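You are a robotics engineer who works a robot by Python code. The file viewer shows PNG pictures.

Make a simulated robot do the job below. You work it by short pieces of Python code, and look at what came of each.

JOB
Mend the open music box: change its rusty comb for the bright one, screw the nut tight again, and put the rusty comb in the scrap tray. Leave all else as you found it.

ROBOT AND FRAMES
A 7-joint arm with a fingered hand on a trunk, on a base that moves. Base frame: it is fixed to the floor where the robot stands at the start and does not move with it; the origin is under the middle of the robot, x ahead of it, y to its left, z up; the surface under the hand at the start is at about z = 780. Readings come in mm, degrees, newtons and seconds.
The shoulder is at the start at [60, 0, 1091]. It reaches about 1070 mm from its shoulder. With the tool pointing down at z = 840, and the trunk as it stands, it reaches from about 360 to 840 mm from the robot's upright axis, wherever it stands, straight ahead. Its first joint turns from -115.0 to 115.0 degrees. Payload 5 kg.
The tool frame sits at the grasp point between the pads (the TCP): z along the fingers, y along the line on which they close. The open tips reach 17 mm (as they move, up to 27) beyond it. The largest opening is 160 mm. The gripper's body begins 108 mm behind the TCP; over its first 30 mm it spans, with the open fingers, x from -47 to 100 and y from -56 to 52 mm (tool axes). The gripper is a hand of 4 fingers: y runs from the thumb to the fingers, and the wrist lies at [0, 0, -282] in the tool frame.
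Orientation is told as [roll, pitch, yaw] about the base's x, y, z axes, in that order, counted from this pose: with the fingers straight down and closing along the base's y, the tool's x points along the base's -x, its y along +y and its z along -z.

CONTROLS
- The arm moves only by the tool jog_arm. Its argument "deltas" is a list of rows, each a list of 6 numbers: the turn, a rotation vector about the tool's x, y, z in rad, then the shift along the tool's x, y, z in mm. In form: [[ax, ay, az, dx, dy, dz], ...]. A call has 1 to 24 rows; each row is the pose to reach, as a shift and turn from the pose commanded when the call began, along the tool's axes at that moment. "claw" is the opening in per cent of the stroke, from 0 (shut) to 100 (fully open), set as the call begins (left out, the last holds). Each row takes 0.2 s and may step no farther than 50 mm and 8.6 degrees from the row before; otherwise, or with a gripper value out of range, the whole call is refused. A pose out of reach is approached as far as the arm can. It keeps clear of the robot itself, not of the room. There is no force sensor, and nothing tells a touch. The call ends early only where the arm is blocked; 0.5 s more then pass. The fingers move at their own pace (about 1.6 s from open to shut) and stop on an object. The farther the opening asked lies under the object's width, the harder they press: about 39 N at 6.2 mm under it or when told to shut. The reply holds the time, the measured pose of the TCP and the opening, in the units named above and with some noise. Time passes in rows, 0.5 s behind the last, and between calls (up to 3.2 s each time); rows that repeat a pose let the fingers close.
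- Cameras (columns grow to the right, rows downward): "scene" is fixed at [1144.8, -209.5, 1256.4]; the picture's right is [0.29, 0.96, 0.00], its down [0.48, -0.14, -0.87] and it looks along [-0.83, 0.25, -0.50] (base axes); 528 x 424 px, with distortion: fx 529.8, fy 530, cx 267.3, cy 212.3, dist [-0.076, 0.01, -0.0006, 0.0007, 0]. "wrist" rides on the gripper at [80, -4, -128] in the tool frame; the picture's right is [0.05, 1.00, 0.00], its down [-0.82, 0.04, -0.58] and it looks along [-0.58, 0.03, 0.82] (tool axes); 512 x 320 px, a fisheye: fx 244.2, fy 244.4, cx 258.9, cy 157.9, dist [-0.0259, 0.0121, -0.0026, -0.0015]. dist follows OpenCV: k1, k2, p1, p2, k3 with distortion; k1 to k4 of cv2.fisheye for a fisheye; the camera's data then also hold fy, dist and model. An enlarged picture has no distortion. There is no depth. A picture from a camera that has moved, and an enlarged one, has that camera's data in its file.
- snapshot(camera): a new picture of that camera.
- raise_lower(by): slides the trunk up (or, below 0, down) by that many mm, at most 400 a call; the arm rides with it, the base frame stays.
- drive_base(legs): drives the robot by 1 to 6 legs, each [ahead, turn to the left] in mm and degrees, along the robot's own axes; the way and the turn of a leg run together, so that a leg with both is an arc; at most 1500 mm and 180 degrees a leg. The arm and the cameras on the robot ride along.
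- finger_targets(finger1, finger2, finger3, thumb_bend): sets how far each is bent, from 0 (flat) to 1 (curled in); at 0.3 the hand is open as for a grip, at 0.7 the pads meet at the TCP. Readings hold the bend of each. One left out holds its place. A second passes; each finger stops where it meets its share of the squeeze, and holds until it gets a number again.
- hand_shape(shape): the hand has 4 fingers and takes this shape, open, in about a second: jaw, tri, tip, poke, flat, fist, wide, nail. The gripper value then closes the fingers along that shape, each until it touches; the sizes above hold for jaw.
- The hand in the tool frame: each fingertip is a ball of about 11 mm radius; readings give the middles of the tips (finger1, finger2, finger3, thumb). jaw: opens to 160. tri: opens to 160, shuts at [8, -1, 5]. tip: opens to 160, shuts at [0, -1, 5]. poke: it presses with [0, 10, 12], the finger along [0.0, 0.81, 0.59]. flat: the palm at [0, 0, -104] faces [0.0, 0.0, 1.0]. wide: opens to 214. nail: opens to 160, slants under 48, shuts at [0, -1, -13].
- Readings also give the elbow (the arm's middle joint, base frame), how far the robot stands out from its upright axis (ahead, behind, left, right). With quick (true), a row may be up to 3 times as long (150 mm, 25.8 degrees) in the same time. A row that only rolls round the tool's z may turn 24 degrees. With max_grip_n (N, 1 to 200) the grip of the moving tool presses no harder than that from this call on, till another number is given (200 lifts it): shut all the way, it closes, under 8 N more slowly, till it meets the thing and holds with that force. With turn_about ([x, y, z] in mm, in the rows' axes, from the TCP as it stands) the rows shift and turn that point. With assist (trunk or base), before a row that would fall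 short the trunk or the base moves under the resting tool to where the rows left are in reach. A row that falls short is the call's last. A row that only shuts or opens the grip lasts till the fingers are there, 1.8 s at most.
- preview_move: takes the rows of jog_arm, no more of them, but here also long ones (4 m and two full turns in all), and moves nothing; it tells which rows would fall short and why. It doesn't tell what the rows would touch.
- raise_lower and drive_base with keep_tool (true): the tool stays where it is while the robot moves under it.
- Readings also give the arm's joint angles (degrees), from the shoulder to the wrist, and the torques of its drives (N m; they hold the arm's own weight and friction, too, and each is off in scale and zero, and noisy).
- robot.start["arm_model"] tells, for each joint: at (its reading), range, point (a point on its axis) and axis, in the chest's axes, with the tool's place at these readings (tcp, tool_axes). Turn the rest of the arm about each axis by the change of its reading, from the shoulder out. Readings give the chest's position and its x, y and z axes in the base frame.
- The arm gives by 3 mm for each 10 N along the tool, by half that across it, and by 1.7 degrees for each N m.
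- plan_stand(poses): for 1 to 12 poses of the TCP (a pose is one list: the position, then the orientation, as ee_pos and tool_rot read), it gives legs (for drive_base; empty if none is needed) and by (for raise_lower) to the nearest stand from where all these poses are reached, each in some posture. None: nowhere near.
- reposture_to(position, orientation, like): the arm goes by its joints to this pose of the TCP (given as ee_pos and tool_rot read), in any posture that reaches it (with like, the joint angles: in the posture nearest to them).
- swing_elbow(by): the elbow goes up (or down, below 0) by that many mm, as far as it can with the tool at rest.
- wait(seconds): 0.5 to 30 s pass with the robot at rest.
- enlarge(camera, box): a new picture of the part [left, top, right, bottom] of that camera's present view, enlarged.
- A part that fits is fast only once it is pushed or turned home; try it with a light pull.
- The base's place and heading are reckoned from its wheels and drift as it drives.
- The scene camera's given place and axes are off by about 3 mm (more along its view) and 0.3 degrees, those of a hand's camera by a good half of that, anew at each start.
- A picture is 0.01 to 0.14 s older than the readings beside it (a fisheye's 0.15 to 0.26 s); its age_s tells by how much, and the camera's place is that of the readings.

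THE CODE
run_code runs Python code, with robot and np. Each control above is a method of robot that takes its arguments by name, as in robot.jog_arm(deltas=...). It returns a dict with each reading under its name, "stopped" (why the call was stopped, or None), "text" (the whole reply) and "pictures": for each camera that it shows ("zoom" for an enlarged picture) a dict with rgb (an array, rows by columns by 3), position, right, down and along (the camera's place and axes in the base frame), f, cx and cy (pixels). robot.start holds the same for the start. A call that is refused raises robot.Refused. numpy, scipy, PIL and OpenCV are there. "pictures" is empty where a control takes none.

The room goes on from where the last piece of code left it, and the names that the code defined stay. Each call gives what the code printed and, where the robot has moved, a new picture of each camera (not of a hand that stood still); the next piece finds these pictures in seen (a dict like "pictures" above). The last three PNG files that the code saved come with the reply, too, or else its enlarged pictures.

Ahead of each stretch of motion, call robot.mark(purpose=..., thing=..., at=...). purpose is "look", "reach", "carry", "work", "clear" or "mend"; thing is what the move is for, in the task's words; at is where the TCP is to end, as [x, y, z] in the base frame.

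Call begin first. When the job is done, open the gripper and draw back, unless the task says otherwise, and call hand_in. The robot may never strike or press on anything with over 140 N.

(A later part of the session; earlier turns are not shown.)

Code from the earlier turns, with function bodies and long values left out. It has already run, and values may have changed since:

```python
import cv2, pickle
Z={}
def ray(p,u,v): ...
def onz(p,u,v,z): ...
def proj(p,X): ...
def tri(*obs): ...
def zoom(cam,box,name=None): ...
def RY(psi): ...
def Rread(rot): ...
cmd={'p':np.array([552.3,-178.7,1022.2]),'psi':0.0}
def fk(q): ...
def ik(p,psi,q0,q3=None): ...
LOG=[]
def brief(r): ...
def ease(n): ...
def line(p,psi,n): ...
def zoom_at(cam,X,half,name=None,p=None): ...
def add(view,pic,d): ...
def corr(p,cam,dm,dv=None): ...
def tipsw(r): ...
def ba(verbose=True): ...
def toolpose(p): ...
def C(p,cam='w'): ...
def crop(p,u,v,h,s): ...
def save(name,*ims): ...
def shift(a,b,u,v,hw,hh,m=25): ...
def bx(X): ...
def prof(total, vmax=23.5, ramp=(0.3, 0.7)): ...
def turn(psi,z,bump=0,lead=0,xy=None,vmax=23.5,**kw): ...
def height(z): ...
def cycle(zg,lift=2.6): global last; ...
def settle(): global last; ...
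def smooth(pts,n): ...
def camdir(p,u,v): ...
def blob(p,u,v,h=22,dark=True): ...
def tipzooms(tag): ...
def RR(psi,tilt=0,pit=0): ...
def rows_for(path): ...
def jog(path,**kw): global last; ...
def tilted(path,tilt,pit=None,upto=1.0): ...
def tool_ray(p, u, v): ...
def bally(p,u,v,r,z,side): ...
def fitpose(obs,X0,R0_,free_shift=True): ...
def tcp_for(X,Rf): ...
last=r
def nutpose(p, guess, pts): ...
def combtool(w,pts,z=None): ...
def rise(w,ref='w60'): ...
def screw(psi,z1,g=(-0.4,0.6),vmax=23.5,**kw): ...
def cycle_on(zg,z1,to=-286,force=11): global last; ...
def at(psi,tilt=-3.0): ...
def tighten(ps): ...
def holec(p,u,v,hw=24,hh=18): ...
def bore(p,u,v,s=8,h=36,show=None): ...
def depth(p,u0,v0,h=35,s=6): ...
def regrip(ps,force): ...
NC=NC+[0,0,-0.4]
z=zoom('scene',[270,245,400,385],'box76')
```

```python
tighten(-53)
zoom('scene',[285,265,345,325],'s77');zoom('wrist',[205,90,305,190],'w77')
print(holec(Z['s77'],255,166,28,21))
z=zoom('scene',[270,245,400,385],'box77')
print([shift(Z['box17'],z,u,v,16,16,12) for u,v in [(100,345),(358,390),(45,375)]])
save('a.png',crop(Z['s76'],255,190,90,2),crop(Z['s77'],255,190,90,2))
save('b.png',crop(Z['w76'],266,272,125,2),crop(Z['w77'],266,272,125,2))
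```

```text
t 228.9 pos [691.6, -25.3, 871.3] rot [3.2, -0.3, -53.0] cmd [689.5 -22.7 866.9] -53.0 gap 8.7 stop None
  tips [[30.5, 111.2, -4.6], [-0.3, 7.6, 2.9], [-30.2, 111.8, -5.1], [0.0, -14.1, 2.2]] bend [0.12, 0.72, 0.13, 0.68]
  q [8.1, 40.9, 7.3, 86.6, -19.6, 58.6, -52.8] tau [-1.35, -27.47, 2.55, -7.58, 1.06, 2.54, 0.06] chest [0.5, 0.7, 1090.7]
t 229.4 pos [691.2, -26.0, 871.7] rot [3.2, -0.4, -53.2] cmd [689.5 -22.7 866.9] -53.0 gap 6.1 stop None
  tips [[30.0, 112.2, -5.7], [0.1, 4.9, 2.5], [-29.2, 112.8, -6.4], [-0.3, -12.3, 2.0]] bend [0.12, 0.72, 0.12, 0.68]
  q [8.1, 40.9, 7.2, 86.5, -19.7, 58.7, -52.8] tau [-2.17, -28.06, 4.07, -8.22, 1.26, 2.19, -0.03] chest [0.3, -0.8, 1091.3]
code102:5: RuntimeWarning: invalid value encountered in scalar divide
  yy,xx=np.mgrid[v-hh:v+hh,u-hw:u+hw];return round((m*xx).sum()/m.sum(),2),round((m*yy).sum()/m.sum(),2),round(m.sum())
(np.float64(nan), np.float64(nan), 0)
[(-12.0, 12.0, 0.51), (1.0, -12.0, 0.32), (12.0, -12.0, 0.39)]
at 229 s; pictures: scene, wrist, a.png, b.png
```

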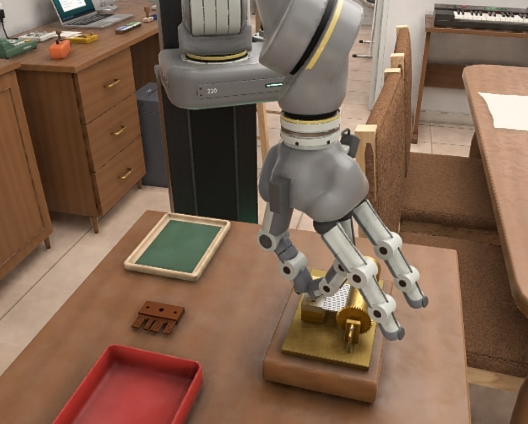

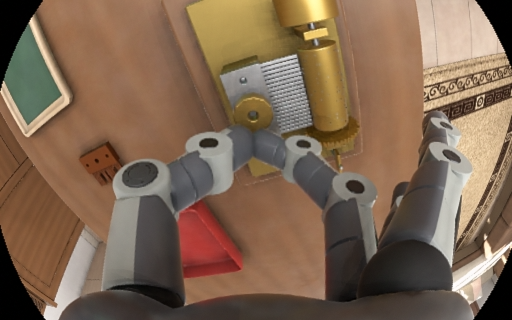

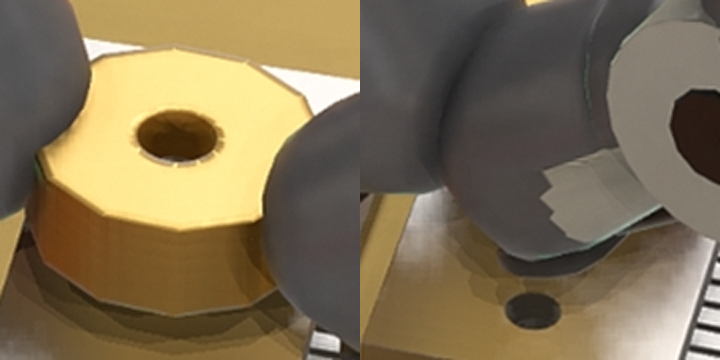

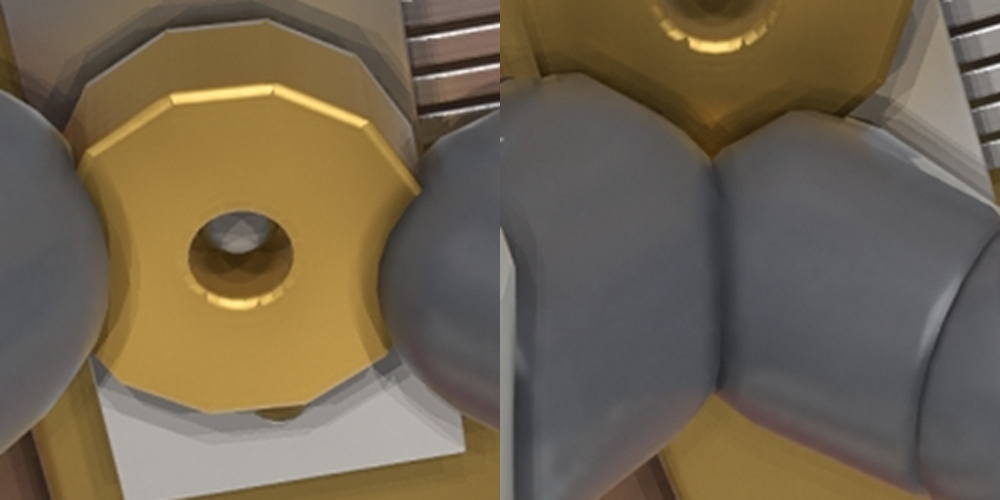

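```python
robot.mark(purpose='clear',thing='nut',at=[693,-27,900])
away=-RY(-53)[:,0]
p0=cmd['p'].copy()
r=jog([(p0+away*2+[0,0,3],-53,-3,0),(p0+away*3.5+[0,0,8],-53,-3,0),(p0+away*4+[0,0,17],-53,-3,0),(p0+away*4+[0,0,30],-53,-3,0)])
robot.mark(purpose='reach',thing='rusty comb',at=[590,-197,802])
r=jog(tilted(smooth([(665,-70,905,-46),(600,-180,865,-34),(591,-197,826,-31.7)],14),0,0),claw=27,max_grip_n=16);settle()
z=zoom('scene',[270,245,400,385],'box78')
zoom('scene',[285,258,345,318],'s78')
zoom('wrist',[175,60,335,220],'w78')
```

```text
t 231.3 pos [690.7, -25.3, 896.3] rot [3.0, 0.1, -53.0] cmd [691.9 -25.9 896.9] -53.0 gap 7.1 stop None
  tips [[30.5, 124.0, -14.7], [0.6, 12.7, 5.8], [-30.4, 125.4, -14.9], [-1.0, -14.3, 3.0]] bend [0.02, 0.69, 0.01, 0.68]
  q [8.3, 39.2, 7.4, 85.6, -20.3, 62.4, -54.4] tau [2.23, -32.01, 0.05, -11.94, 0.12, -0.13, 0.02] chest [0.3, 0.4, 1091.3]
rows 14 max step 32.0 2.8
t 234.5 pos [593.2, -196.3, 824.7] rot [0.1, 0.0, -31.9] cmd [ 591. -197.  826.] -31.7 gap 43.4 stop None
  tips [[30.5, 124.0, -14.7], [0.0, 31.6, 6.4], [-30.4, 125.4, -14.9], [0.2, -34.5, 3.0]] bend [0.02, 0.59, 0.01, 0.59]
  q [27.5, 38.9, 9.3, 99.0, -21.5, 49.8, -85.1] tau [1.75, -29.99, -0.52, -10.79, 0.03, -0.09, -0.01] chest [0.3, 0.4, 1091.3]
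t 235.0 pos [593.1, -196.2, 825.0] rot [0.1, -0.1, -31.9] cmd [ 591. -197.  826.] -31.7 gap 43.4 stop None
  tips [[30.5, 124.0, -14.7], [0.0, 31.6, 6.4], [-30.4, 125.4, -14.9], [0.2, -34.5, 3.0]] bend [0.02, 0.59, 0.01, 0.59]
  q [27.4, 38.8, 9.3, 99.0, -21.5, 49.8, -85.1] tau [1.77, -30.89, 0.03, -10.34, -0.01, 0.05, -0.03] chest [0.2, 0.4, 1091.3]
at 235 s; pictures: scene, wrist, 438_zoom.png, 439_zoom.png, 440_zoom.png
```

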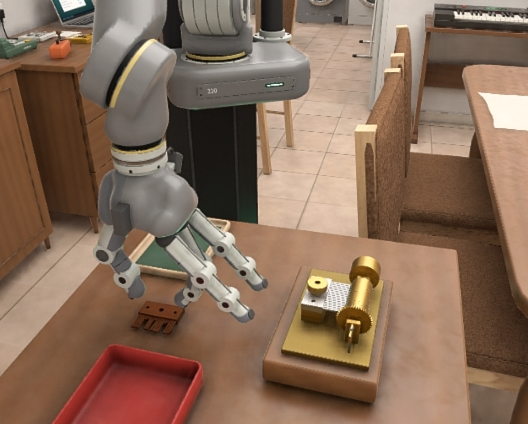

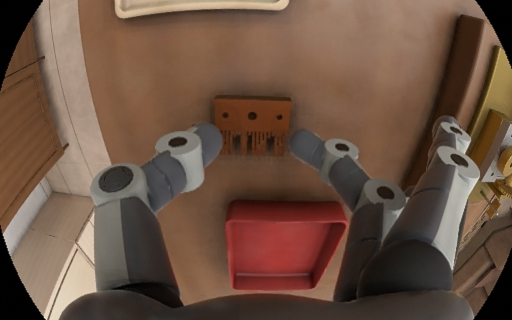

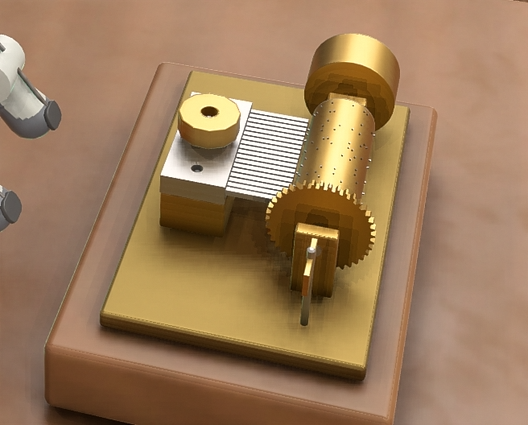

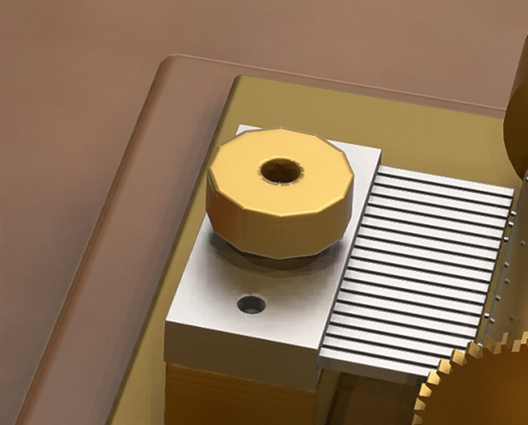

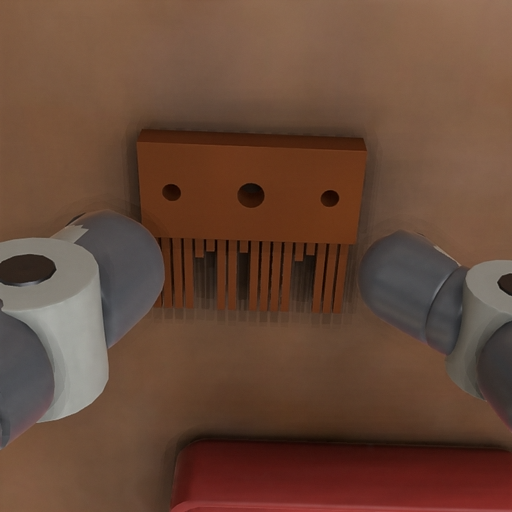

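```python
p=Z['w78']
pts=[onz(C(p),u,v,789.6) for u,v in [(171.5,192),(251,195),(330,198.5)]]
print(pts)
print(toolpose(p))
print(cmd)
```

```text
[array([ 576.58139229, -213.90253587,  789.6       ]), array([ 586.98858428, -196.79058388,  789.6       ]), array([ 597.52029234, -179.74970524,  789.6       ])]
(array([ 591.98469196, -197.07153664,  824.9196044 ]), array([[-0.84929651,  0.52784683, -0.00066591],
       [ 0.5279122 ,  0.8493141 ,  0.00192409],
       [ 0.00142969,  0.0012952 , -1.00007829]]))
{'p': array([ 591., -197.,  826.]), 'psi': -31.7, 'tilt': 0.0, 'pit': 0.0}
at 235 s; pictures: none, as the robot has not moved
```

```python
robot.mark(purpose='reach',thing='rusty comb',at=[591,-197,803])
r=jog([((591,-197,z),-31.7) for z in (819,812,807,804.5,803.6)])
print(tipsw(r))
s=seen['scene']
uv_=proj(C(s,'s'),np.array([587,-197,795.]))
print(uv_)
z=zoom('scene',[uv_[0]-50,uv_[1]-45,uv_[0]+50,uv_[1]+35],'s79')
z=zoom('wrist',[165,70,345,230],'w79')
```

```text
t 236.4 pos [591.9, -196.5, 803.4] rot [0.0, -0.1, -31.9] cmd [ 591.  -197.   803.6] -31.7 gap 43.8 stop None
  tips [[30.5, 124.0, -14.7], [0.0, 31.6, 6.4], [-30.4, 125.4, -14.9], [0.2, -34.5, 3.0]] bend [0.02, 0.59, 0.01, 0.59]
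  q [27.2, 41.0, 9.0, 99.0, -21.4, 47.3, -84.0] tau [1.3, -29.78, -0.35, -10.02, -0.07, -0.02, 0.07] chest [0.0, 0.4, 1091.3]
[[ 631.51097498  -75.09660829  818.0467451 ]
 [ 608.60813448 -169.67839738  797.00000975]
 [ 683.95278933 -106.08970903  818.35303529]
 [ 573.50352858 -225.68660261  800.3996555 ]]
[[160.98946965 307.09558665]]
Traceback (most recent call last):
  File "code110", line 7, in <module>
    z=zoom('scene',[uv_[0]-50,uv_[1]-45,uv_[0]+50,uv_[1]+35],'s79')
                              ~~~^^^
IndexError: index 1 is out of bounds for axis 0 with size 1
at 236 s; pictures: scene, wrist
```

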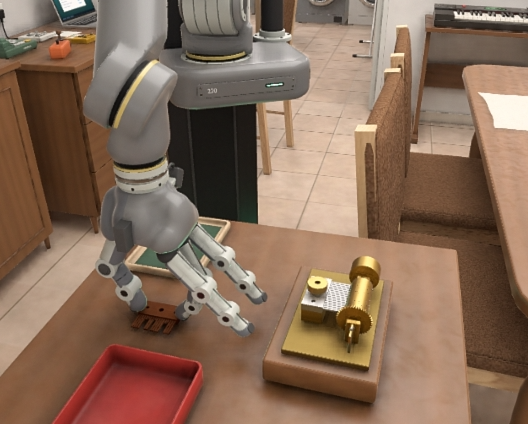

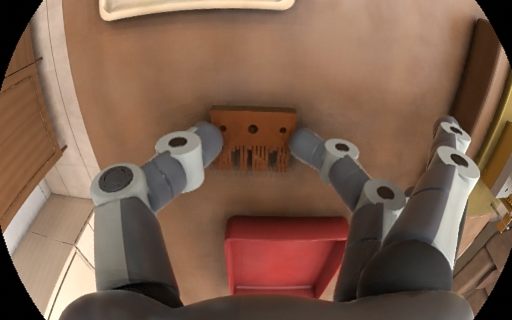

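```python
z=zoom('scene',[111,262,211,342],'s79')
z=zoom('wrist',[165,70,345,210],'w79')
print(LOG[-2]['joint torques'],LOG[-1]['joint torques'])
```

```text
[1.77, -30.89, 0.03, -10.34, -0.01, 0.05, -0.03] [1.3, -29.78, -0.35, -10.02, -0.07, -0.02, 0.07]
at 236 s; pictures: 444_zoom.png, 445_zoom.png
```

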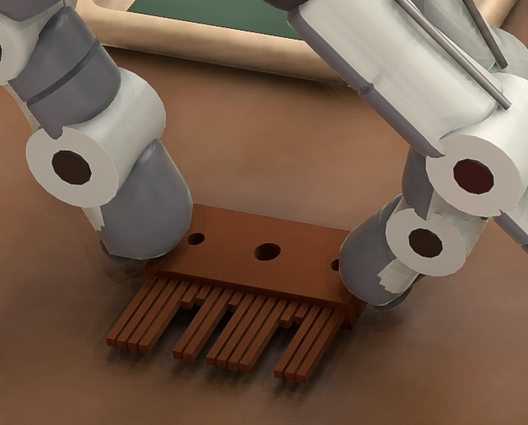

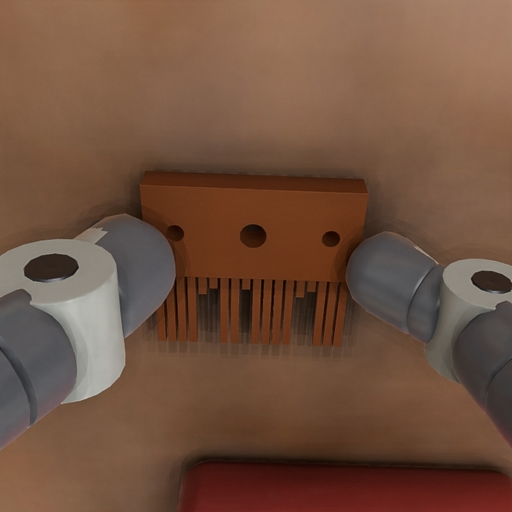

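```python
r=jog([((591,-197,802.6),-31.7)]*6,claw=10,max_grip_n=16)
print(tipsw(r))
z=zoom('scene',[111,262,211,342],'s80')
z=zoom('wrist',[165,70,345,210],'w80')
```

```text
t 238.1 pos [592.1, -196.1, 805.9] rot [0.2, -0.2, -31.8] cmd [ 591.  -197.   802.6] -31.7 gap 30.6 stop None
  tips [[30.5, 97.7, 3.2], [-1.0, 26.3, 6.8], [-30.2, 106.0, 0.4], [0.3, -27.2, 4.5]] bend [0.24, 0.62, 0.17, 0.62]
  q [27.3, 40.8, 9.1, 99.1, -21.3, 47.1, -84.1] tau [1.74, -25.71, -1.61, -7.5, -0.06, 0.5, -0.03] chest [-0.2, 0.6, 1091.3]
[[ 617.67606606  -96.98970135  802.93460869]
 [ 606.84114949 -174.26707663  799.19537708]
 [ 673.62440171 -121.92475995  805.97542934]
 [ 577.53383246 -219.05395656  801.3040625 ]]
at 238 s; pictures: scene, wrist, 447_zoom.png, 448_zoom.png
```

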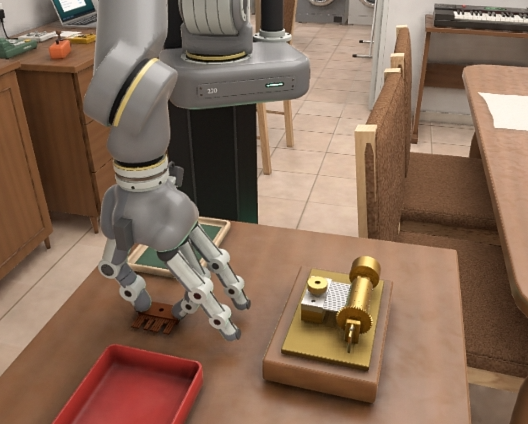

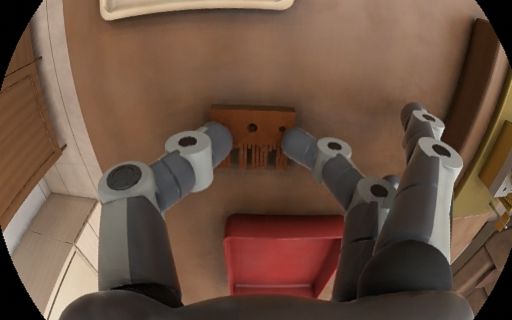

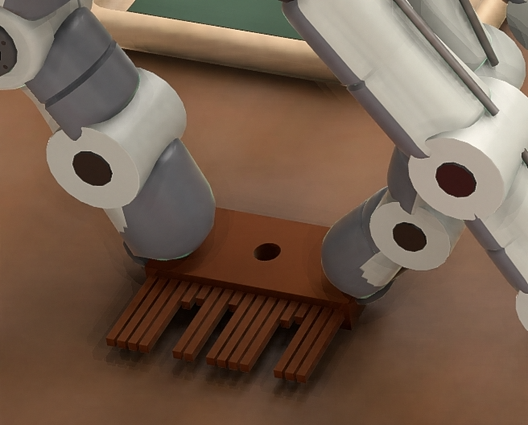

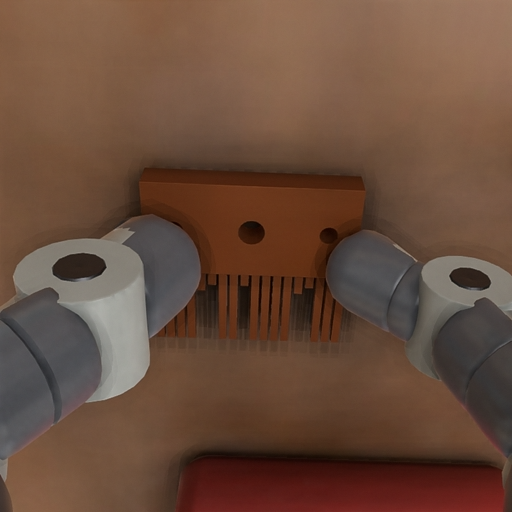

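```python
robot.mark(purpose='carry',thing='rusty comb',at=[742,-247,812])
r=jog([((591,-197,z),-31.7) for z in (803.2,804,805,806.5,808.5,811,814,816)])
print(tipsw(r))
z=zoom('scene',[111,262,211,342],'s81')
z=zoom('wrist',[165,70,345,210],'w81')
```

```text
t 240.0 pos [591.0, -197.1, 815.9] rot [0.1, -0.1, -31.8] cmd [ 591. -197.  816.] -31.7 gap 30.2 stop None
  tips [[29.8, 94.7, 3.9], [-1.0, 26.3, 6.8], [-30.1, 98.1, 4.0], [-0.6, -28.1, 4.4]] bend [0.27, 0.62, 0.24, 0.62]
  q [27.5, 39.8, 9.2, 99.1, -21.4, 48.5, -84.6] tau [2.32, -31.39, -0.55, -11.26, -0.05, 0.28, -0.08] chest [0.2, 0.3, 1091.3]
[[ 615.58500088 -100.90967559  812.11328344]
 [ 605.72508037 -175.2709363   809.14766811]
 [ 668.28537413 -129.58458709  812.12376302]
 [ 576.71314571 -221.29568642  811.45201695]]
at 240 s; pictures: scene, wrist, 451_zoom.png, 452_zoom.png
```

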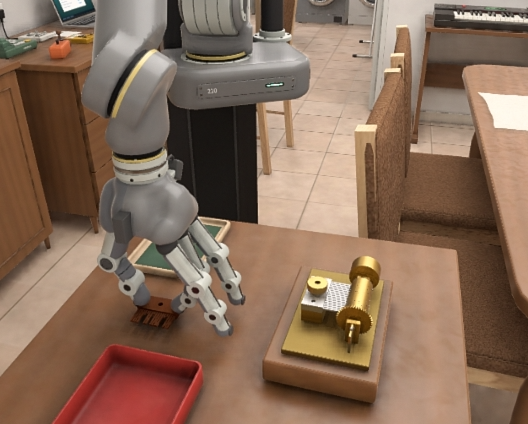

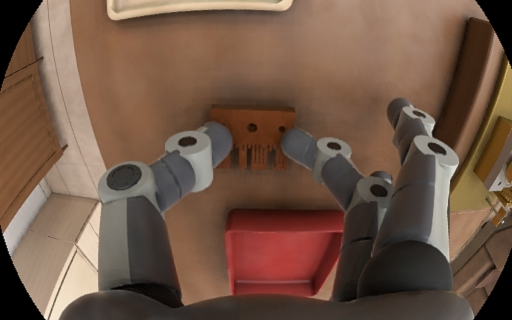

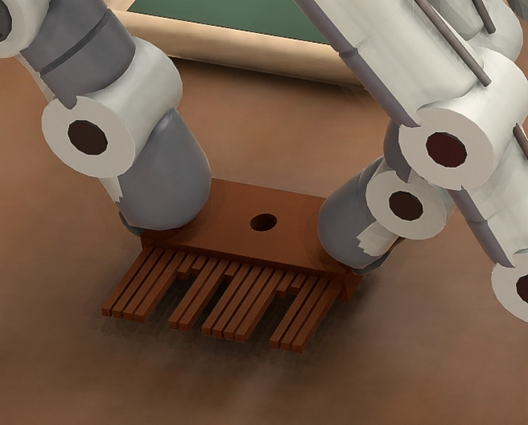

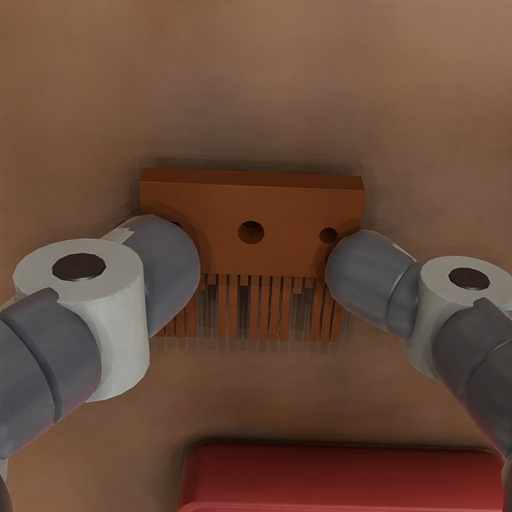

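```python
z=zoom('scene',[40,320,220,424],'s82')
z=zoom('wrist',[205,195,365,305],'w82')
print(Z['s82']['rgb'].shape,Z['w82']['rgb'].shape)
```

```text
(425, 528, 3) (512, 512, 3)
at 240 s; pictures: 454_zoom.png, 455_zoom.png
```

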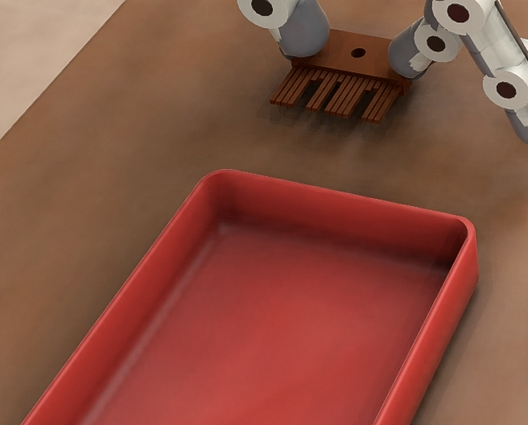

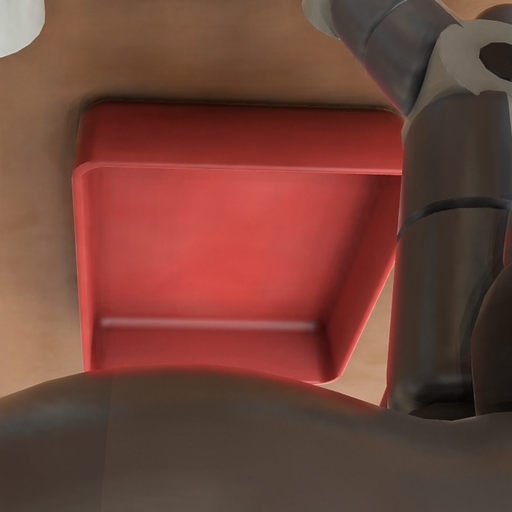

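```python
S=C(Z['s82'],'s');W=C(Z['w82'])
a=np.radians(-31.7);e1=np.array([np.cos(a),np.sin(a),0]);e2=np.array([-np.sin(a),np.cos(a),0])
def loc(P): return np.round([P@e1,P@e2,P[2]],1)
for zz in (805,810,815):
    print('z',zz)
    print(' S near',[loc(onz(S,u,v,zz)) for u,v in [(235,169),(465,216)]],'left',[loc(onz(S,u,v,zz)) for u,v in [(200,183),(22,424)]],'right',[loc(onz(S,u,v,zz)) for u,v in [(473,240),(385,424)]])
    print(' W near',[loc(onz(W,u,v,zz)) for u,v in [(95,161),(400,170)]],'left',[loc(onz(W,u,v,zz)) for u,v in [(73,180),(84,365)]],'right',[loc(onz(W,u,v,zz)) for u,v in [(397,262),(342,370)]],'far',loc(onz(W,318,384,zz)))
print('W bottom near',[loc(onz(W,u,v,780.6)) for u,v in [(100,100),(390,110)]])
print('W floor far',[loc(onz(W,u,v,783)) for u,v in [(105,320),(315,324)]])
print('tcp',loc(cmd['p']))
for k in range(len(LOG)):
    pass
```

```text
z 805
 S near [array([689.5, 125.6, 805. ]), array([689.8, 228.3, 805. ])] left [array([700.4, 115.6, 805. ]), array([819.2, 114.8, 805. ])] right [array([700.8, 236.1, 805. ]), array([787.1, 236.9, 805. ])]
 W near [array([704. , 127.4, 805. ]), array([704.2, 232. , 805. ])] left [array([714.7, 119.6, 805. ]), array([856.2, 120. , 805. ])] right [array([761.3, 246. , 805. ]), array([856.5, 244.1, 805. ])] far [872.3 235.4 805. ]
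z 810
 S near [array([693.9, 128.9, 810. ]), array([694.2, 230.5, 810. ])] left [array([704.7, 119. , 810. ]), array([822.2, 118.2, 810. ])] right [array([705.1, 238.1, 810. ]), array([790.5, 238.9, 810. ])]
 W near [array([697.5, 127.9, 810. ]), array([697.7, 228.8, 810. ])] left [array([707.8, 120.4, 810. ]), array([844.2, 120.8, 810. ])] right [array([752.7, 242.2, 810. ]), array([844.5, 240.4, 810. ])] far [859.7 232.  810. ]
z 815
 S near [array([698.4, 132.1, 815. ]), array([698.6, 232.6, 815. ])] left [array([709. , 122.3, 815. ]), array([825.2, 121.6, 815. ])] right [array([709.4, 240.1, 815. ]), array([793.8, 241. , 815. ])]
 W near [array([691. , 128.5, 815. ]), array([691.2, 225.5, 815. ])] left [array([700.9, 121.2, 815. ]), array([832.2, 121.6, 815. ])] right [array([744.2, 238.4, 815. ]), array([832.4, 236.7, 815. ])] far [847.1 228.6 815. ]
W bottom near [array([700.5, 127.2, 780.6]), array([701. , 235. , 780.6])]
W floor far [array([858.4, 128.3, 783. ]), array([858.1, 235.6, 783. ])]
tcp [606.3 142.9 816. ]
at 240 s; pictures: none, as the robot has not moved
```

```python
def B(a1,a2,z): 
    P=a1*e1+a2*e2; return (P[0],P[1],z)
print(robot.start['arm_model'])
for psi_,a1,a2 in ((-121.7,787,184),(58.3,768,176)):
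    k=(psi_+31.7)
    pts=[(*B(612,144,838),-31.7+0.03*k),(*B(680,160,860),-31.7+0.45*k),(*B(a1-8,a2-2,856),-31.7+0.97*k),(*B(a1,a2,835),psi_),(*B(a1,a2,815),psi_)]
    path=smooth(pts,20)
    try:
        r=robot.preview_move(deltas=rows_for(path))
        print(psi_,r['text'])
    except Exception as e: print(psi_,e)
```

```text
{'at': [20.67, 17.72, 0.9, 99.43, -20.98, 74.04, -130.33], 'range': [[-112.0, 112.0], [-18.0, 155.0], [-147.0, 147.0], [2.0, 147.0], [-164.0, 164.0], [-164.0, 164.0], [-172.0, 172.0]], 'point': [[59.9, 0.0, -99.9], [59.9, 0.0, 0.1], [93.0, -12.5, 110.6], [205.5, -54.3, 356.6], [327.9, -98.2, 334.4], [551.9, -178.3, 212.4], [551.9, -178.3, 142.4]], 'axis': [[0.0, 0.0, -1.0], [0.3529, 0.9356, 0.0], [0.2847, -0.1074, 0.9526], [0.3389, 0.9408, 0.0048], [0.8379, -0.2995, -0.4563], [0.5604, 0.6601, -0.5002], [0.0001, -0.0002, -1.0]], 'slides': [False, False, False, False, False, False, False], 'tcp': [551.9, -178.3, -69.3], 'tool_axes': [[-1.0, 0.0, -0.0001], [0.0, 1.0, -0.0002], [0.0001, -0.0002, -1.0]]}
rows 27 max step 17.8 8.4
-121.7 the rows must be a list of 1 to 24 entries
rows 27 max step 13.9 8.4
58.3 the rows must be a list of 1 to 24 entries
at 240 s; pictures: none, as the robot has not moved
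```

```python
from scipy.interpolate import PchipInterpolator
def ss(t): t=np.clip(t,0,1); return 0.5-0.5*np.cos(np.pi*t)
def ss2(t): t=np.clip(t,0,1); return 0.35*t+0.65*ss(t)
n=22
p0=cmd['p'].copy();l0=np.array([p0@e1,p0@e2])
l1=np.array([787,184.])
zf=PchipInterpolator([0,1,3,6,9,15,18,20,22],[816,819,833,853,858,856,846,834,826])
path=[]
for i in range(1,n+1):
    s=ss((i-1.5)/17.5);l=l0+(l1-l0)*s
    path.append((np.array(B(l[0],l[1],float(zf(i)))),-31.7-90*ss2((i-2)/16)))
for i,(P,ps) in enumerate(path): 
    R=RY(ps)
    # lowest parts: comb corners and idle tips
    pts=np.array([[-33,-30,25],[-33,26,25],[17,-30,25],[17,26,25],[30,95,15],[-30,98,15]])@R.T+P
    print(i+1,loc(P),round(ps,1),'comb e1',(pts[:4]@e1).min().round(0),(pts[:4]@e1).max().round(0),'zb',pts[0,2].round(0),'idle',loc(pts[4]),loc(pts[5]))
r=robot.preview_move(deltas=rows_for(path));print(r['text'])
```

```text
1 [606.3 142.9 819. ] -31.7 comb e1 589.0 639.0 zb 794.0 idle [576.3 237.9 804. ] [636.3 240.9 804. ]
2 [606.7 143.  825.3] -31.7 comb e1 590.0 640.0 zb 800.0 idle [576.7 238.  810.3] [636.7 241.  810.3]
3 [609.6 143.7 833. ] -34.2 comb e1 591.0 644.0 zb 808.0 idle [583.8 239.9 818. ] [643.9 240.3 818. ]
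4 [615.3 145.  840.6] -37.9 comb e1 595.0 651.0 zb 816.0 idle [595.7 242.6 825.6] [655.6 239.2 825.6]
5 [623.6 146.9 848.1] -42.5 comb e1 601.0 661.0 zb 823.0 idle [612.  245.8 833.1] [671.5 237.5 833.1]
6 [634.3 149.3 853. ] -48.1 comb e1 609.0 673.0 zb 828.0 idle [632.4 248.9 838. ] [690.8 234.8 838. ]
7 [646.9 152.2 855.5] -54.5 comb e1 620.0 687.0 zb 830.0 idle [656.1 251.4 840.5] [712.6 230.8 840.5]
8 [661.2 155.4 857.3] -61.6 comb e1 631.0 703.0 zb 832.0 idle [682.5 252.7 842.3] [736.  225.4 842.3]
9 [676.6 158.9 858. ] -69.0 comb e1 645.0 719.0 zb 833.0 idle [710.3 252.6 843. ] [759.9 218.6 843. ]
10 [692.6 162.6 857.9] -76.7 comb e1 659.0 734.0 zb 833.0 idle [738.6 250.9 842.9] [783.1 210.6 842.9]
11 [708.8 166.2 857.8] -84.4 comb e1 675.0 749.0 zb 833.0 idle [766.2 247.7 842.8] [804.9 201.8 842.8]
12 [724.6 169.8 857.5] -91.8 comb e1 690.0 764.0 zb 832.0 idle [792.  243.1 842.5] [824.5 192.6 842.5]
13 [739.5 173.2 857.1] -98.9 comb e1 705.0 776.0 zb 832.0 idle [815.4 237.7 842.1] [841.4 183.6 842.1]
14 [753.  176.3 856.6] -105.3 comb e1 719.0 787.0 zb 832.0 idle [835.6 231.9 841.6] [855.5 175.2 841.6]
15 [764.7 178.9 856. ] -110.9 comb e1 732.0 796.0 zb 831.0 idle [852.4 226.3 841. ] [866.6 167.9 841. ]
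16 [774.2 181.1 854.1] -115.5 comb e1 743.0 804.0 zb 829.0 idle [865.4 221.1 839.1] [874.9 161.8 839.1]
17 [781.2 182.7 850.4] -119.2 comb e1 751.0 809.0 zb 825.0 idle [874.8 216.9 835.4] [880.5 157.  835.4]
18 [785.5 183.7 846. ] -121.7 comb e1 756.0 812.0 zb 821.0 idle [880.5 213.7 831. ] [883.5 153.7 831. ]
19 [787.  184.  840.1] -121.7 comb e1 757.0 813.0 zb 815.0 idle [882.  214.  825.1] [885.  154.  825.1]
20 [787. 184. 834.] -121.7 comb e1 757.0 813.0 zb 809.0 idle [882. 214. 819.] [885. 154. 819.]
21 [787.  184.  829.6] -121.7 comb e1 757.0 813.0 zb 805.0 idle [882.  214.  814.6] [885.  154.  814.6]
22 [787. 184. 826.] -121.7 comb e1 757.0 813.0 zb 801.0 idle [882. 214. 811.] [885. 154. 811.]
every row is in reach
fingertips at the last pose, as now bent (base frame): [[863.0, -281.0, 822.0], [789.0, -271.0, 819.0], [834.0, -334.0, 823.0], [742.0, -242.0, 822.0]]
at 240 s; pictures: scene, wrist
```

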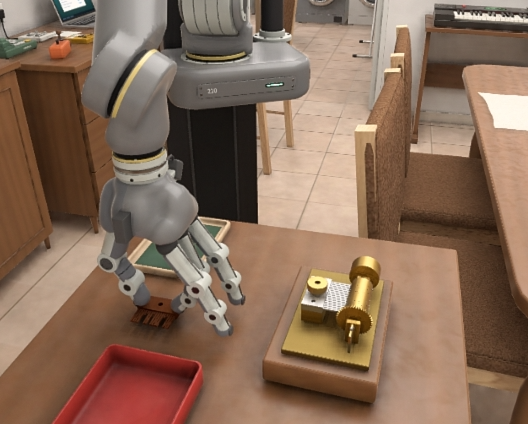

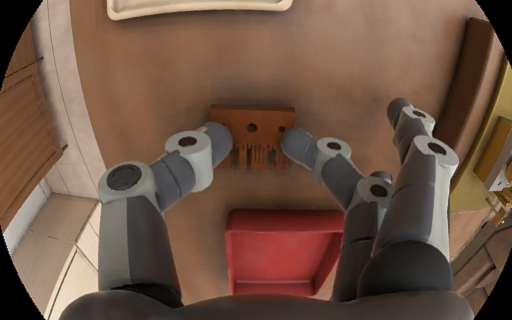

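```python
robot.mark(purpose='carry',thing='rusty comb to the scrap tray',at=[round(v) for v in B(787,184,809)])
r=jog(path)
print(tipsw(r))
z=zoom('wrist',[150,40,450,250],'w83')
z=zoom('scene',[40,290,220,424],'s83')
```

```text
t 244.6 pos [765.8, -256.0, 823.8] rot [0.0, -0.1, -121.5] cmd [ 766.3 -257.   826. ] -121.7 gap 30.2 stop None
  tips [[29.8, 94.7, 3.9], [-1.0, 26.3, 6.8], [-30.1, 98.1, 4.0], [-0.6, -28.1, 4.4]] bend [0.27, 0.62, 0.24, 0.62]
  q [15.7, 66.6, -11.1, 44.8, -12.8, 82.1, -16.1] tau [2.08, -42.71, -3.57, -13.94, 0.02, -0.13, 0.02] chest [0.3, 0.3, 1091.3]
[[ 862.11190054 -280.07777962  819.84799515]
 [ 787.69573742 -270.60447045  817.00175569]
 [ 833.71316955 -332.9274916   819.85254048]
 [ 741.52330022 -241.83592145  819.4010539 ]]
at 245 s; pictures: scene, wrist, 459_zoom.png, 460_zoom.png
```

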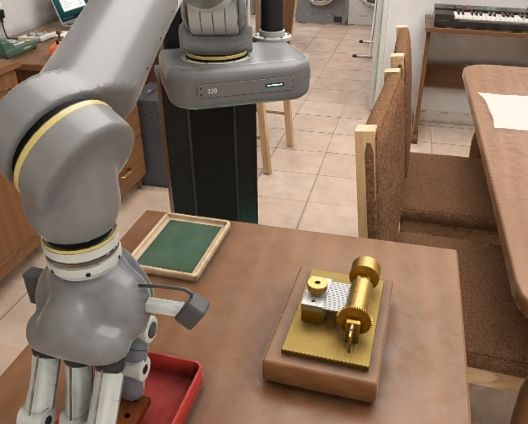

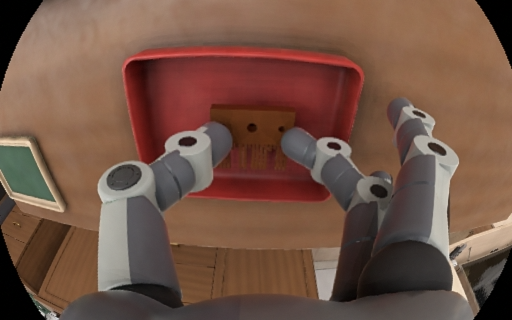

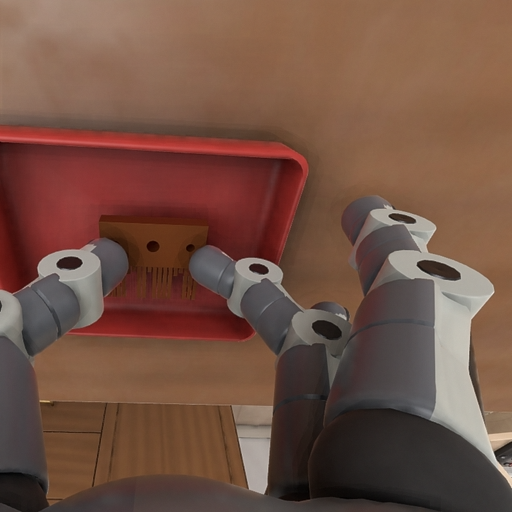

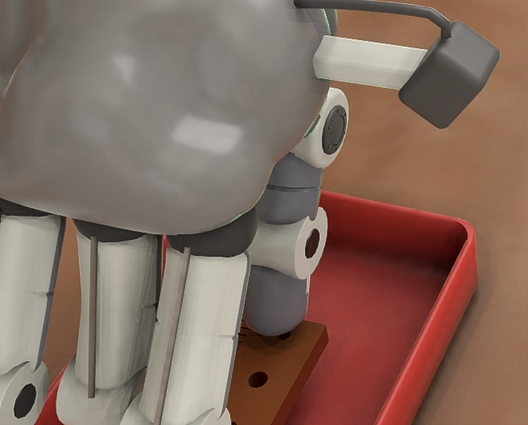

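```python
W=C(Z['w83'])
far=[loc(onz(W,u,v,811.6)) for u,v in [(308,175),(258,326)]]
print(far,[loc(t) for t in tipsw(last)])
if max(f[0] for f in far)<866:
    P=cmd['p'].copy()
    r=jog([((P[0],P[1],z),-121.7) for z in (822,817,813.5,811.3,810.2)])
    print(tipsw(r))
    z=zoom('scene',[70,344,170,424],'s84')
    z=zoom('wrist',[165,70,345,210],'w84')
```

```text
[array([852.3, 230.8, 811.6]), array([851.9, 137.6, 811.6])] [array([880.7, 214.7, 819.8]), array([812.4, 183.7, 817. ]), array([884.3, 154.8, 819.9]), array([758. , 183.9, 819.4])]
t 245.8 pos [766.7, -257.5, 808.9] rot [0.0, -0.1, -121.4] cmd [ 766.3 -257.   810.2] -121.7 gap 30.2 stop None
  tips [[29.8, 94.7, 3.9], [-1.0, 26.3, 6.8], [-30.1, 98.1, 4.0], [-0.6, -28.1, 4.4]] bend [0.27, 0.62, 0.24, 0.62]
  q [15.8, 67.9, -10.9, 44.6, -12.3, 80.7, -15.6] tau [1.65, -42.72, -3.92, -13.1, -0.04, -0.12, 0.06] chest [0.3, 0.3, 1091.3]
[[ 863.05377748 -281.40964705  804.94799515]
 [ 788.62119367 -272.06623295  802.10175569]
 [ 834.74732985 -334.30884366  804.95254048]
 [ 742.39861623 -243.37831384  804.5010539 ]]
at 246 s; pictures: scene, wrist, 463_zoom.png, 464_zoom.png
```

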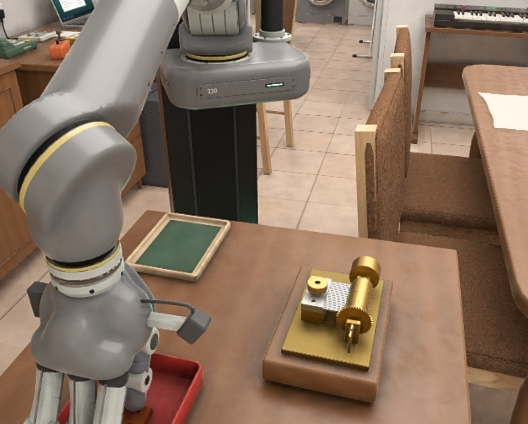

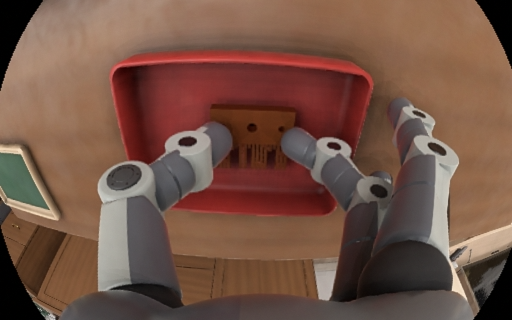

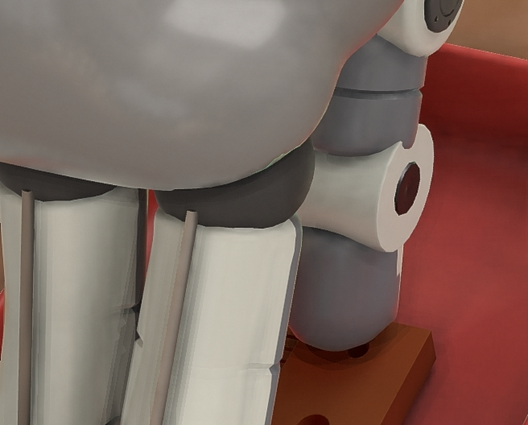

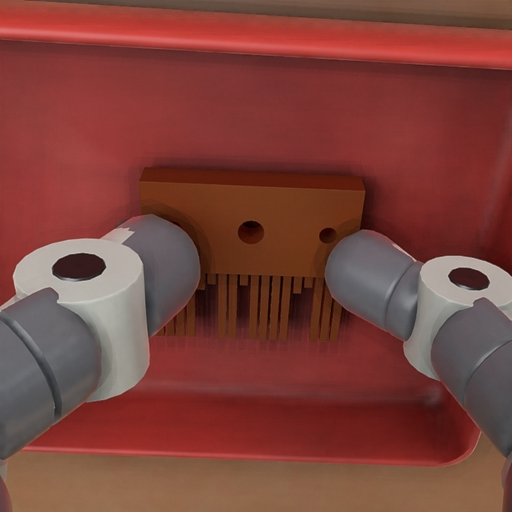

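```python
P=cmd['p'].copy()
robot.mark(purpose='clear',thing='rusty comb in the scrap tray',at=[700,-225,930])
r=jog([((P[0],P[1],z),-121.7) for z in (809.8,809.8,809.8,811,815,823,836)],claw=27)
print(tipsw(r))
z=zoom('wrist',[165,70,345,230],'w85')
```

```text
t 248.3 pos [767.8, -256.8, 835.5] rot [0.1, -0.1, -121.4] cmd [ 766.3 -257.   836. ] -121.7 gap 44.1 stop None
  tips [[29.8, 125.1, -14.9], [0.3, 31.9, 6.6], [-29.8, 123.5, -12.7], [0.6, -34.7, 4.0]] bend [0.02, 0.59, 0.02, 0.59]
  q [15.7, 66.1, -11.2, 44.1, -13.2, 83.5, -16.5] tau [2.43, -40.65, -4.1, -13.33, -0.18, -0.28, -0.08] chest [0.3, 0.4, 1091.3]
[[ 890.09665615 -296.50635944  850.56628407]
 [ 795.18841285 -273.17986793  828.9551724 ]
 [ 857.68012452 -346.54957742  848.46751982]
 [ 738.49670426 -238.21855006  831.43840219]]
at 248 s; pictures: scene, wrist, 467_zoom.png
```

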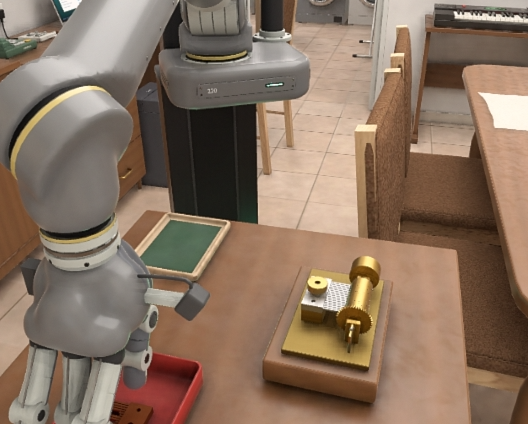

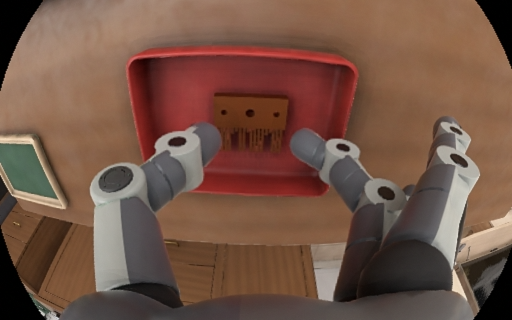

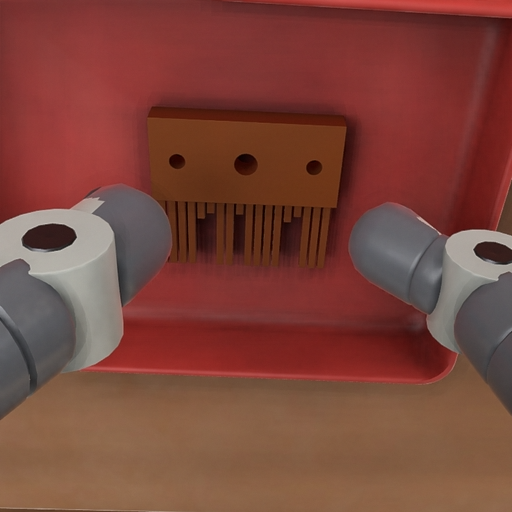

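```python
z=zoom('scene',[273,250,361,321],'s86')
print([k for k in Z.keys()][-40:])
from PIL import Image
ims=[Z[k]['rgb'] for k in ('s76','s78') if k in Z]
print([i.shape for i in ims])
Image.fromarray(np.hstack(ims)).save('cmp.png')
Image.fromarray(Z['s86']['rgb']).save('now.png')
```

```text
['s68', 'w68', 's69', 'w69', 'box69', 's70', 's71', 'w71', 's72', 'w72', 'nut72', 's73', 'w73', 's74', 'w74', 's75', 'w75', 's76', 'w76', 'box76', 's77', 'w77', 'box77', 'box78', 's78', 'w78', 's79', 'w79', 's80', 'w80', 's81', 'w81', 's82', 'w82', 'w83', 's83', 's84', 'w84', 'w85', 's86']
[(425, 528, 3), (425, 528, 3)]
at 248 s; pictures: cmp.png, now.png
```

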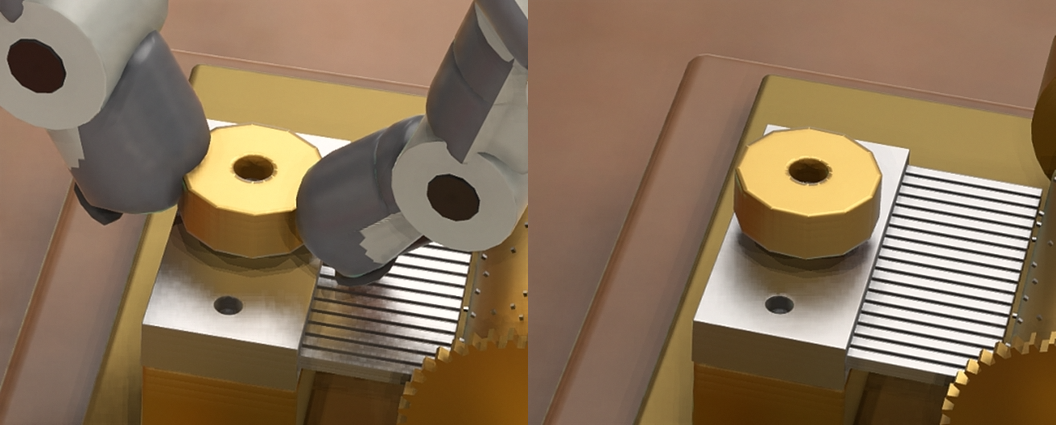

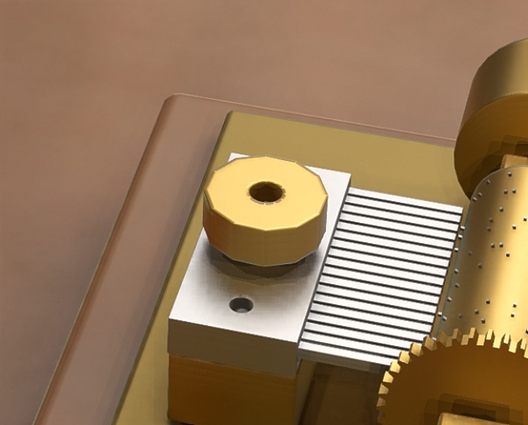

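```python
import cv2
def topview(p,zz,c,half=22,sc=12,ang=0):
    q=C(p,'s');n=int(2*half*sc)
    a=np.radians(ang);ex=np.array([np.cos(a),np.sin(a),0]);ey=np.array([-np.sin(a),np.cos(a),0])
    g=(np.arange(n)-n/2)/sc
    U,V=np.meshgrid(g,g)
    P=np.array([c[0],c[1],zz])+U[...,None]*ey+V[...,None]*ex
    uvp=proj(q,P.reshape(-1,3)).reshape(n,n,2).astype(np.float32)
    return cv2.remap(p['rgb'],uvp[...,0],uvp[...,1],cv2.INTER_CUBIC)
# comb top height from its known hole spacing is not needed: angles hardly depend on it
out=[]
for k,hole,edge in (('s76',(255,168),((142,322),(302,353))),('s78',(281,171),((165,318),(320,342)))):
    q=C(Z[k],'s')
    c=onz(q,*hole,868);E=[onz(q,*e,850) for e in edge];d=E[1]-E[0]
    print(k,c.round(1),'edge dir',np.degrees(np.arctan2(d[1],d[0])).round(1),np.linalg.norm(d).round(1))
    im=topview(Z[k],868,c,ang=np.degrees(np.arctan2(d[1],d[0]))-90).copy()
    n=im.shape[0]
    for t in range(0,360,30):
        a=np.radians(t);cv2.line(im,(int(n/2+200*np.sin(a)),int(n/2+200*np.cos(a))),(int(n/2+250*np.sin(a)),int(n/2+250*np.cos(a))),(0,0,255),1)
    out.append(im)
Image.fromarray(np.hstack(out)).save('top.png')
```

```text
s76 [695.  -24.6 868. ] edge dir 56.4 26.8
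s78 [684.7 -15.9 868. ] edge dir 59.4 26.1
at 248 s; pictures: top.png
```

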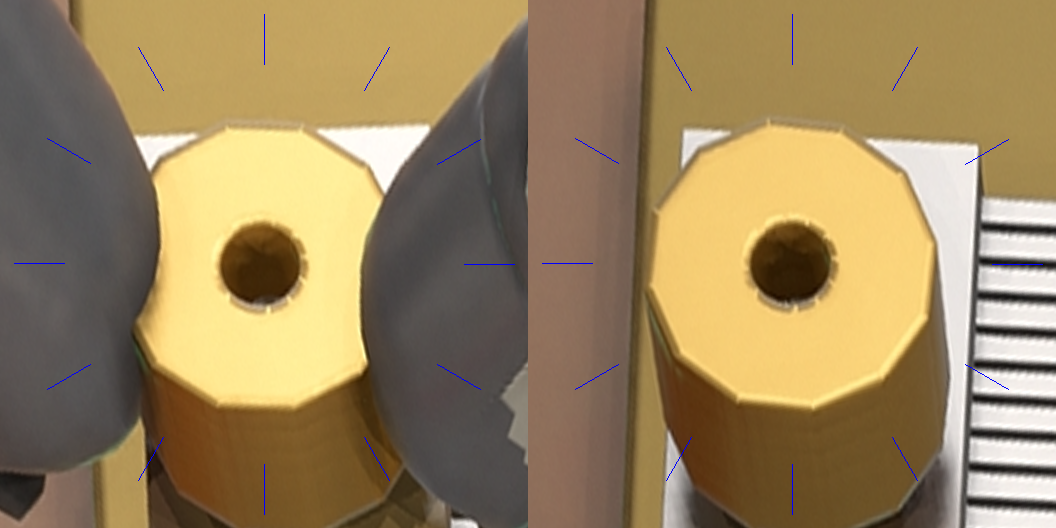

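```python
print([(k,Z[k]['rgb'].shape[:2],round(Z[k]['f'])) for k in list(Z.keys())[:30]])
for L in LOG:
    pass
print(len(LOG))
for i,L in enumerate(LOG):
    if L.get('clock',0)>205 or L.get('clock',0)<30:
        print(i,L.get('clock'),L['ee_pos'],L['tool_rot'][2],L['finger_gap'],L['joint torques'][-1])
```

```text
[('box0', (425, 528), 1583), ('tray0', (425, 528), 2484), ('nut0', (425, 528), 3182), ('wbox0', (512, 512), 938), ('wtray0', (512, 512), 852), ('wred0', (512, 512), 1052), ('wnut0', (512, 512), 1910), ('wcomb0', (512, 512), 1910), ('comb0', (425, 528), 4624), ('thumb0', (425, 528), 2196), ('fing0', (425, 528), 2229), ('w1', (320, 512), 244), ('s1', (424, 528), 530), ('wnut1', (512, 512), 1491), ('wbox1', (512, 512), 550), ('cyl0', (425, 528), 2018), ('w2', (320, 512), 244), ('wnut2', (512, 512), 1279), ('s2', (425, 528), 1175), ('s2full', (424, 528), 530), ('fin2', (425, 528), 4496), ('thu2', (425, 528), 4489), ('wthu2', (512, 512), 1241), ('w3', (320, 512), 244), ('wnut3', (512, 512), 1182), ('s3', (425, 528), 2233), ('s4', (425, 528), 3186), ('w4', (320, 512), 244), ('wnut4', (512, 512), 1074), ('s4b', (425, 528), 3186)]
147
0 0.9 [552.4, -179.0, 1022.7] 0.0 159.9 0.0
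1 4.4 [640.1, -83.6, 974.9] -121.0 51.3 -0.04
2 7.1 [686.7, -24.8, 924.3] 148.7 44.3 -0.02
3 9.4 [689.0, -21.0, 884.7] 73.7 40.3 -0.04
4 10.3 [688.9, -22.0, 869.5] 74.0 40.3 0.01
5 12.2 [688.0, -22.3, 874.6] 74.0 16.9 -0.06
6 13.5 [689.1, -22.7, 868.4] 74.0 32.5 0.07
7 14.4 [689.3, -22.6, 868.3] 74.0 24.5 -0.01
8 17.6 [689.4, -22.9, 868.9] 104.2 21.1 0.01
9 19.1 [690.2, -23.0, 869.6] 179.0 20.6 0.02
10 20.0 [690.0, -23.0, 869.6] 179.0 125.7 -0.08
11 22.8 [689.6, -22.0, 869.9] 74.2 128.1 -0.07
12 23.3 [689.6, -22.3, 870.1] 74.4 128.1 0.04
13 28.4 [689.8, -22.0, 870.0] 73.8 34.2 -0.07
14 29.7 [691.4, -22.7, 871.2] 74.1 132.7 -0.04
115 205.7 [689.9, -23.4, 864.7] -18.9 20.1 -0.03
116 206.2 [689.9, -23.4, 864.8] -18.9 20.2 0.05
117 207.8 [689.8, -23.5, 865.0] -33.7 20.2 0.03
118 208.3 [689.9, -23.5, 865.0] -33.7 20.2 0.05
119 210.0 [688.8, -21.6, 864.4] -56.8 20.4 0.2
120 210.5 [688.8, -21.6, 864.3] -56.8 20.4 0.22
121 211.0 [688.9, -21.5, 864.3] -56.7 20.2 0.27
122 211.7 [689.1, -21.7, 864.6] -63.0 20.4 0.31
123 212.2 [689.0, -21.7, 864.6] -63.2 20.4 0.32
124 214.6 [690.7, -21.4, 867.0] -6.8 32.0 0.03
125 215.7 [689.0, -22.5, 866.3] -7.1 19.8 0.02
126 217.4 [689.3, -22.5, 866.3] -31.7 19.5 0.05
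127 217.9 [689.3, -22.5, 866.3] -31.7 19.5 0.06
128 219.4 [689.1, -22.5, 866.5] -52.7 19.6 0.1
129 219.9 [689.1, -22.6, 866.5] -52.5 19.6 0.12
130 222.2 [690.0, -22.7, 867.4] -10.1 33.5 -0.07
131 224.0 [689.7, -21.9, 865.5] -10.0 21.6 0.07
132 225.5 [689.8, -21.9, 865.7] -31.1 21.5 0.29
133 226.0 [689.8, -21.9, 865.7] -31.0 21.5 0.27
134 227.3 [690.7, -22.7, 866.0] -43.3 21.5 0.32
135 227.8 [690.6, -22.7, 866.0] -43.3 21.5 0.36
136 228.9 [691.6, -25.3, 871.3] -53.0 8.7 0.06
137 229.4 [691.2, -26.0, 871.7] -53.2 6.1 -0.03
138 231.3 [690.7, -25.3, 896.3] -53.0 7.1 0.02
139 234.5 [593.2, -196.3, 824.7] -31.9 43.4 -0.01
140 235.0 [593.1, -196.2, 825.0] -31.9 43.4 -0.03
141 236.4 [591.9, -196.5, 803.4] -31.9 43.8 0.07
142 238.1 [592.1, -196.1, 805.9] -31.8 30.6 -0.03
143 240.0 [591.0, -197.1, 815.9] -31.8 30.2 -0.08
144 244.6 [765.8, -256.0, 823.8] -121.5 30.2 0.02
145 245.8 [766.7, -257.5, 808.9] -121.4 30.2 0.06
146 248.3 [767.8, -256.8, 835.5] -121.4 44.1 -0.08
at 248 s; pictures: none, as the robot has not moved
```

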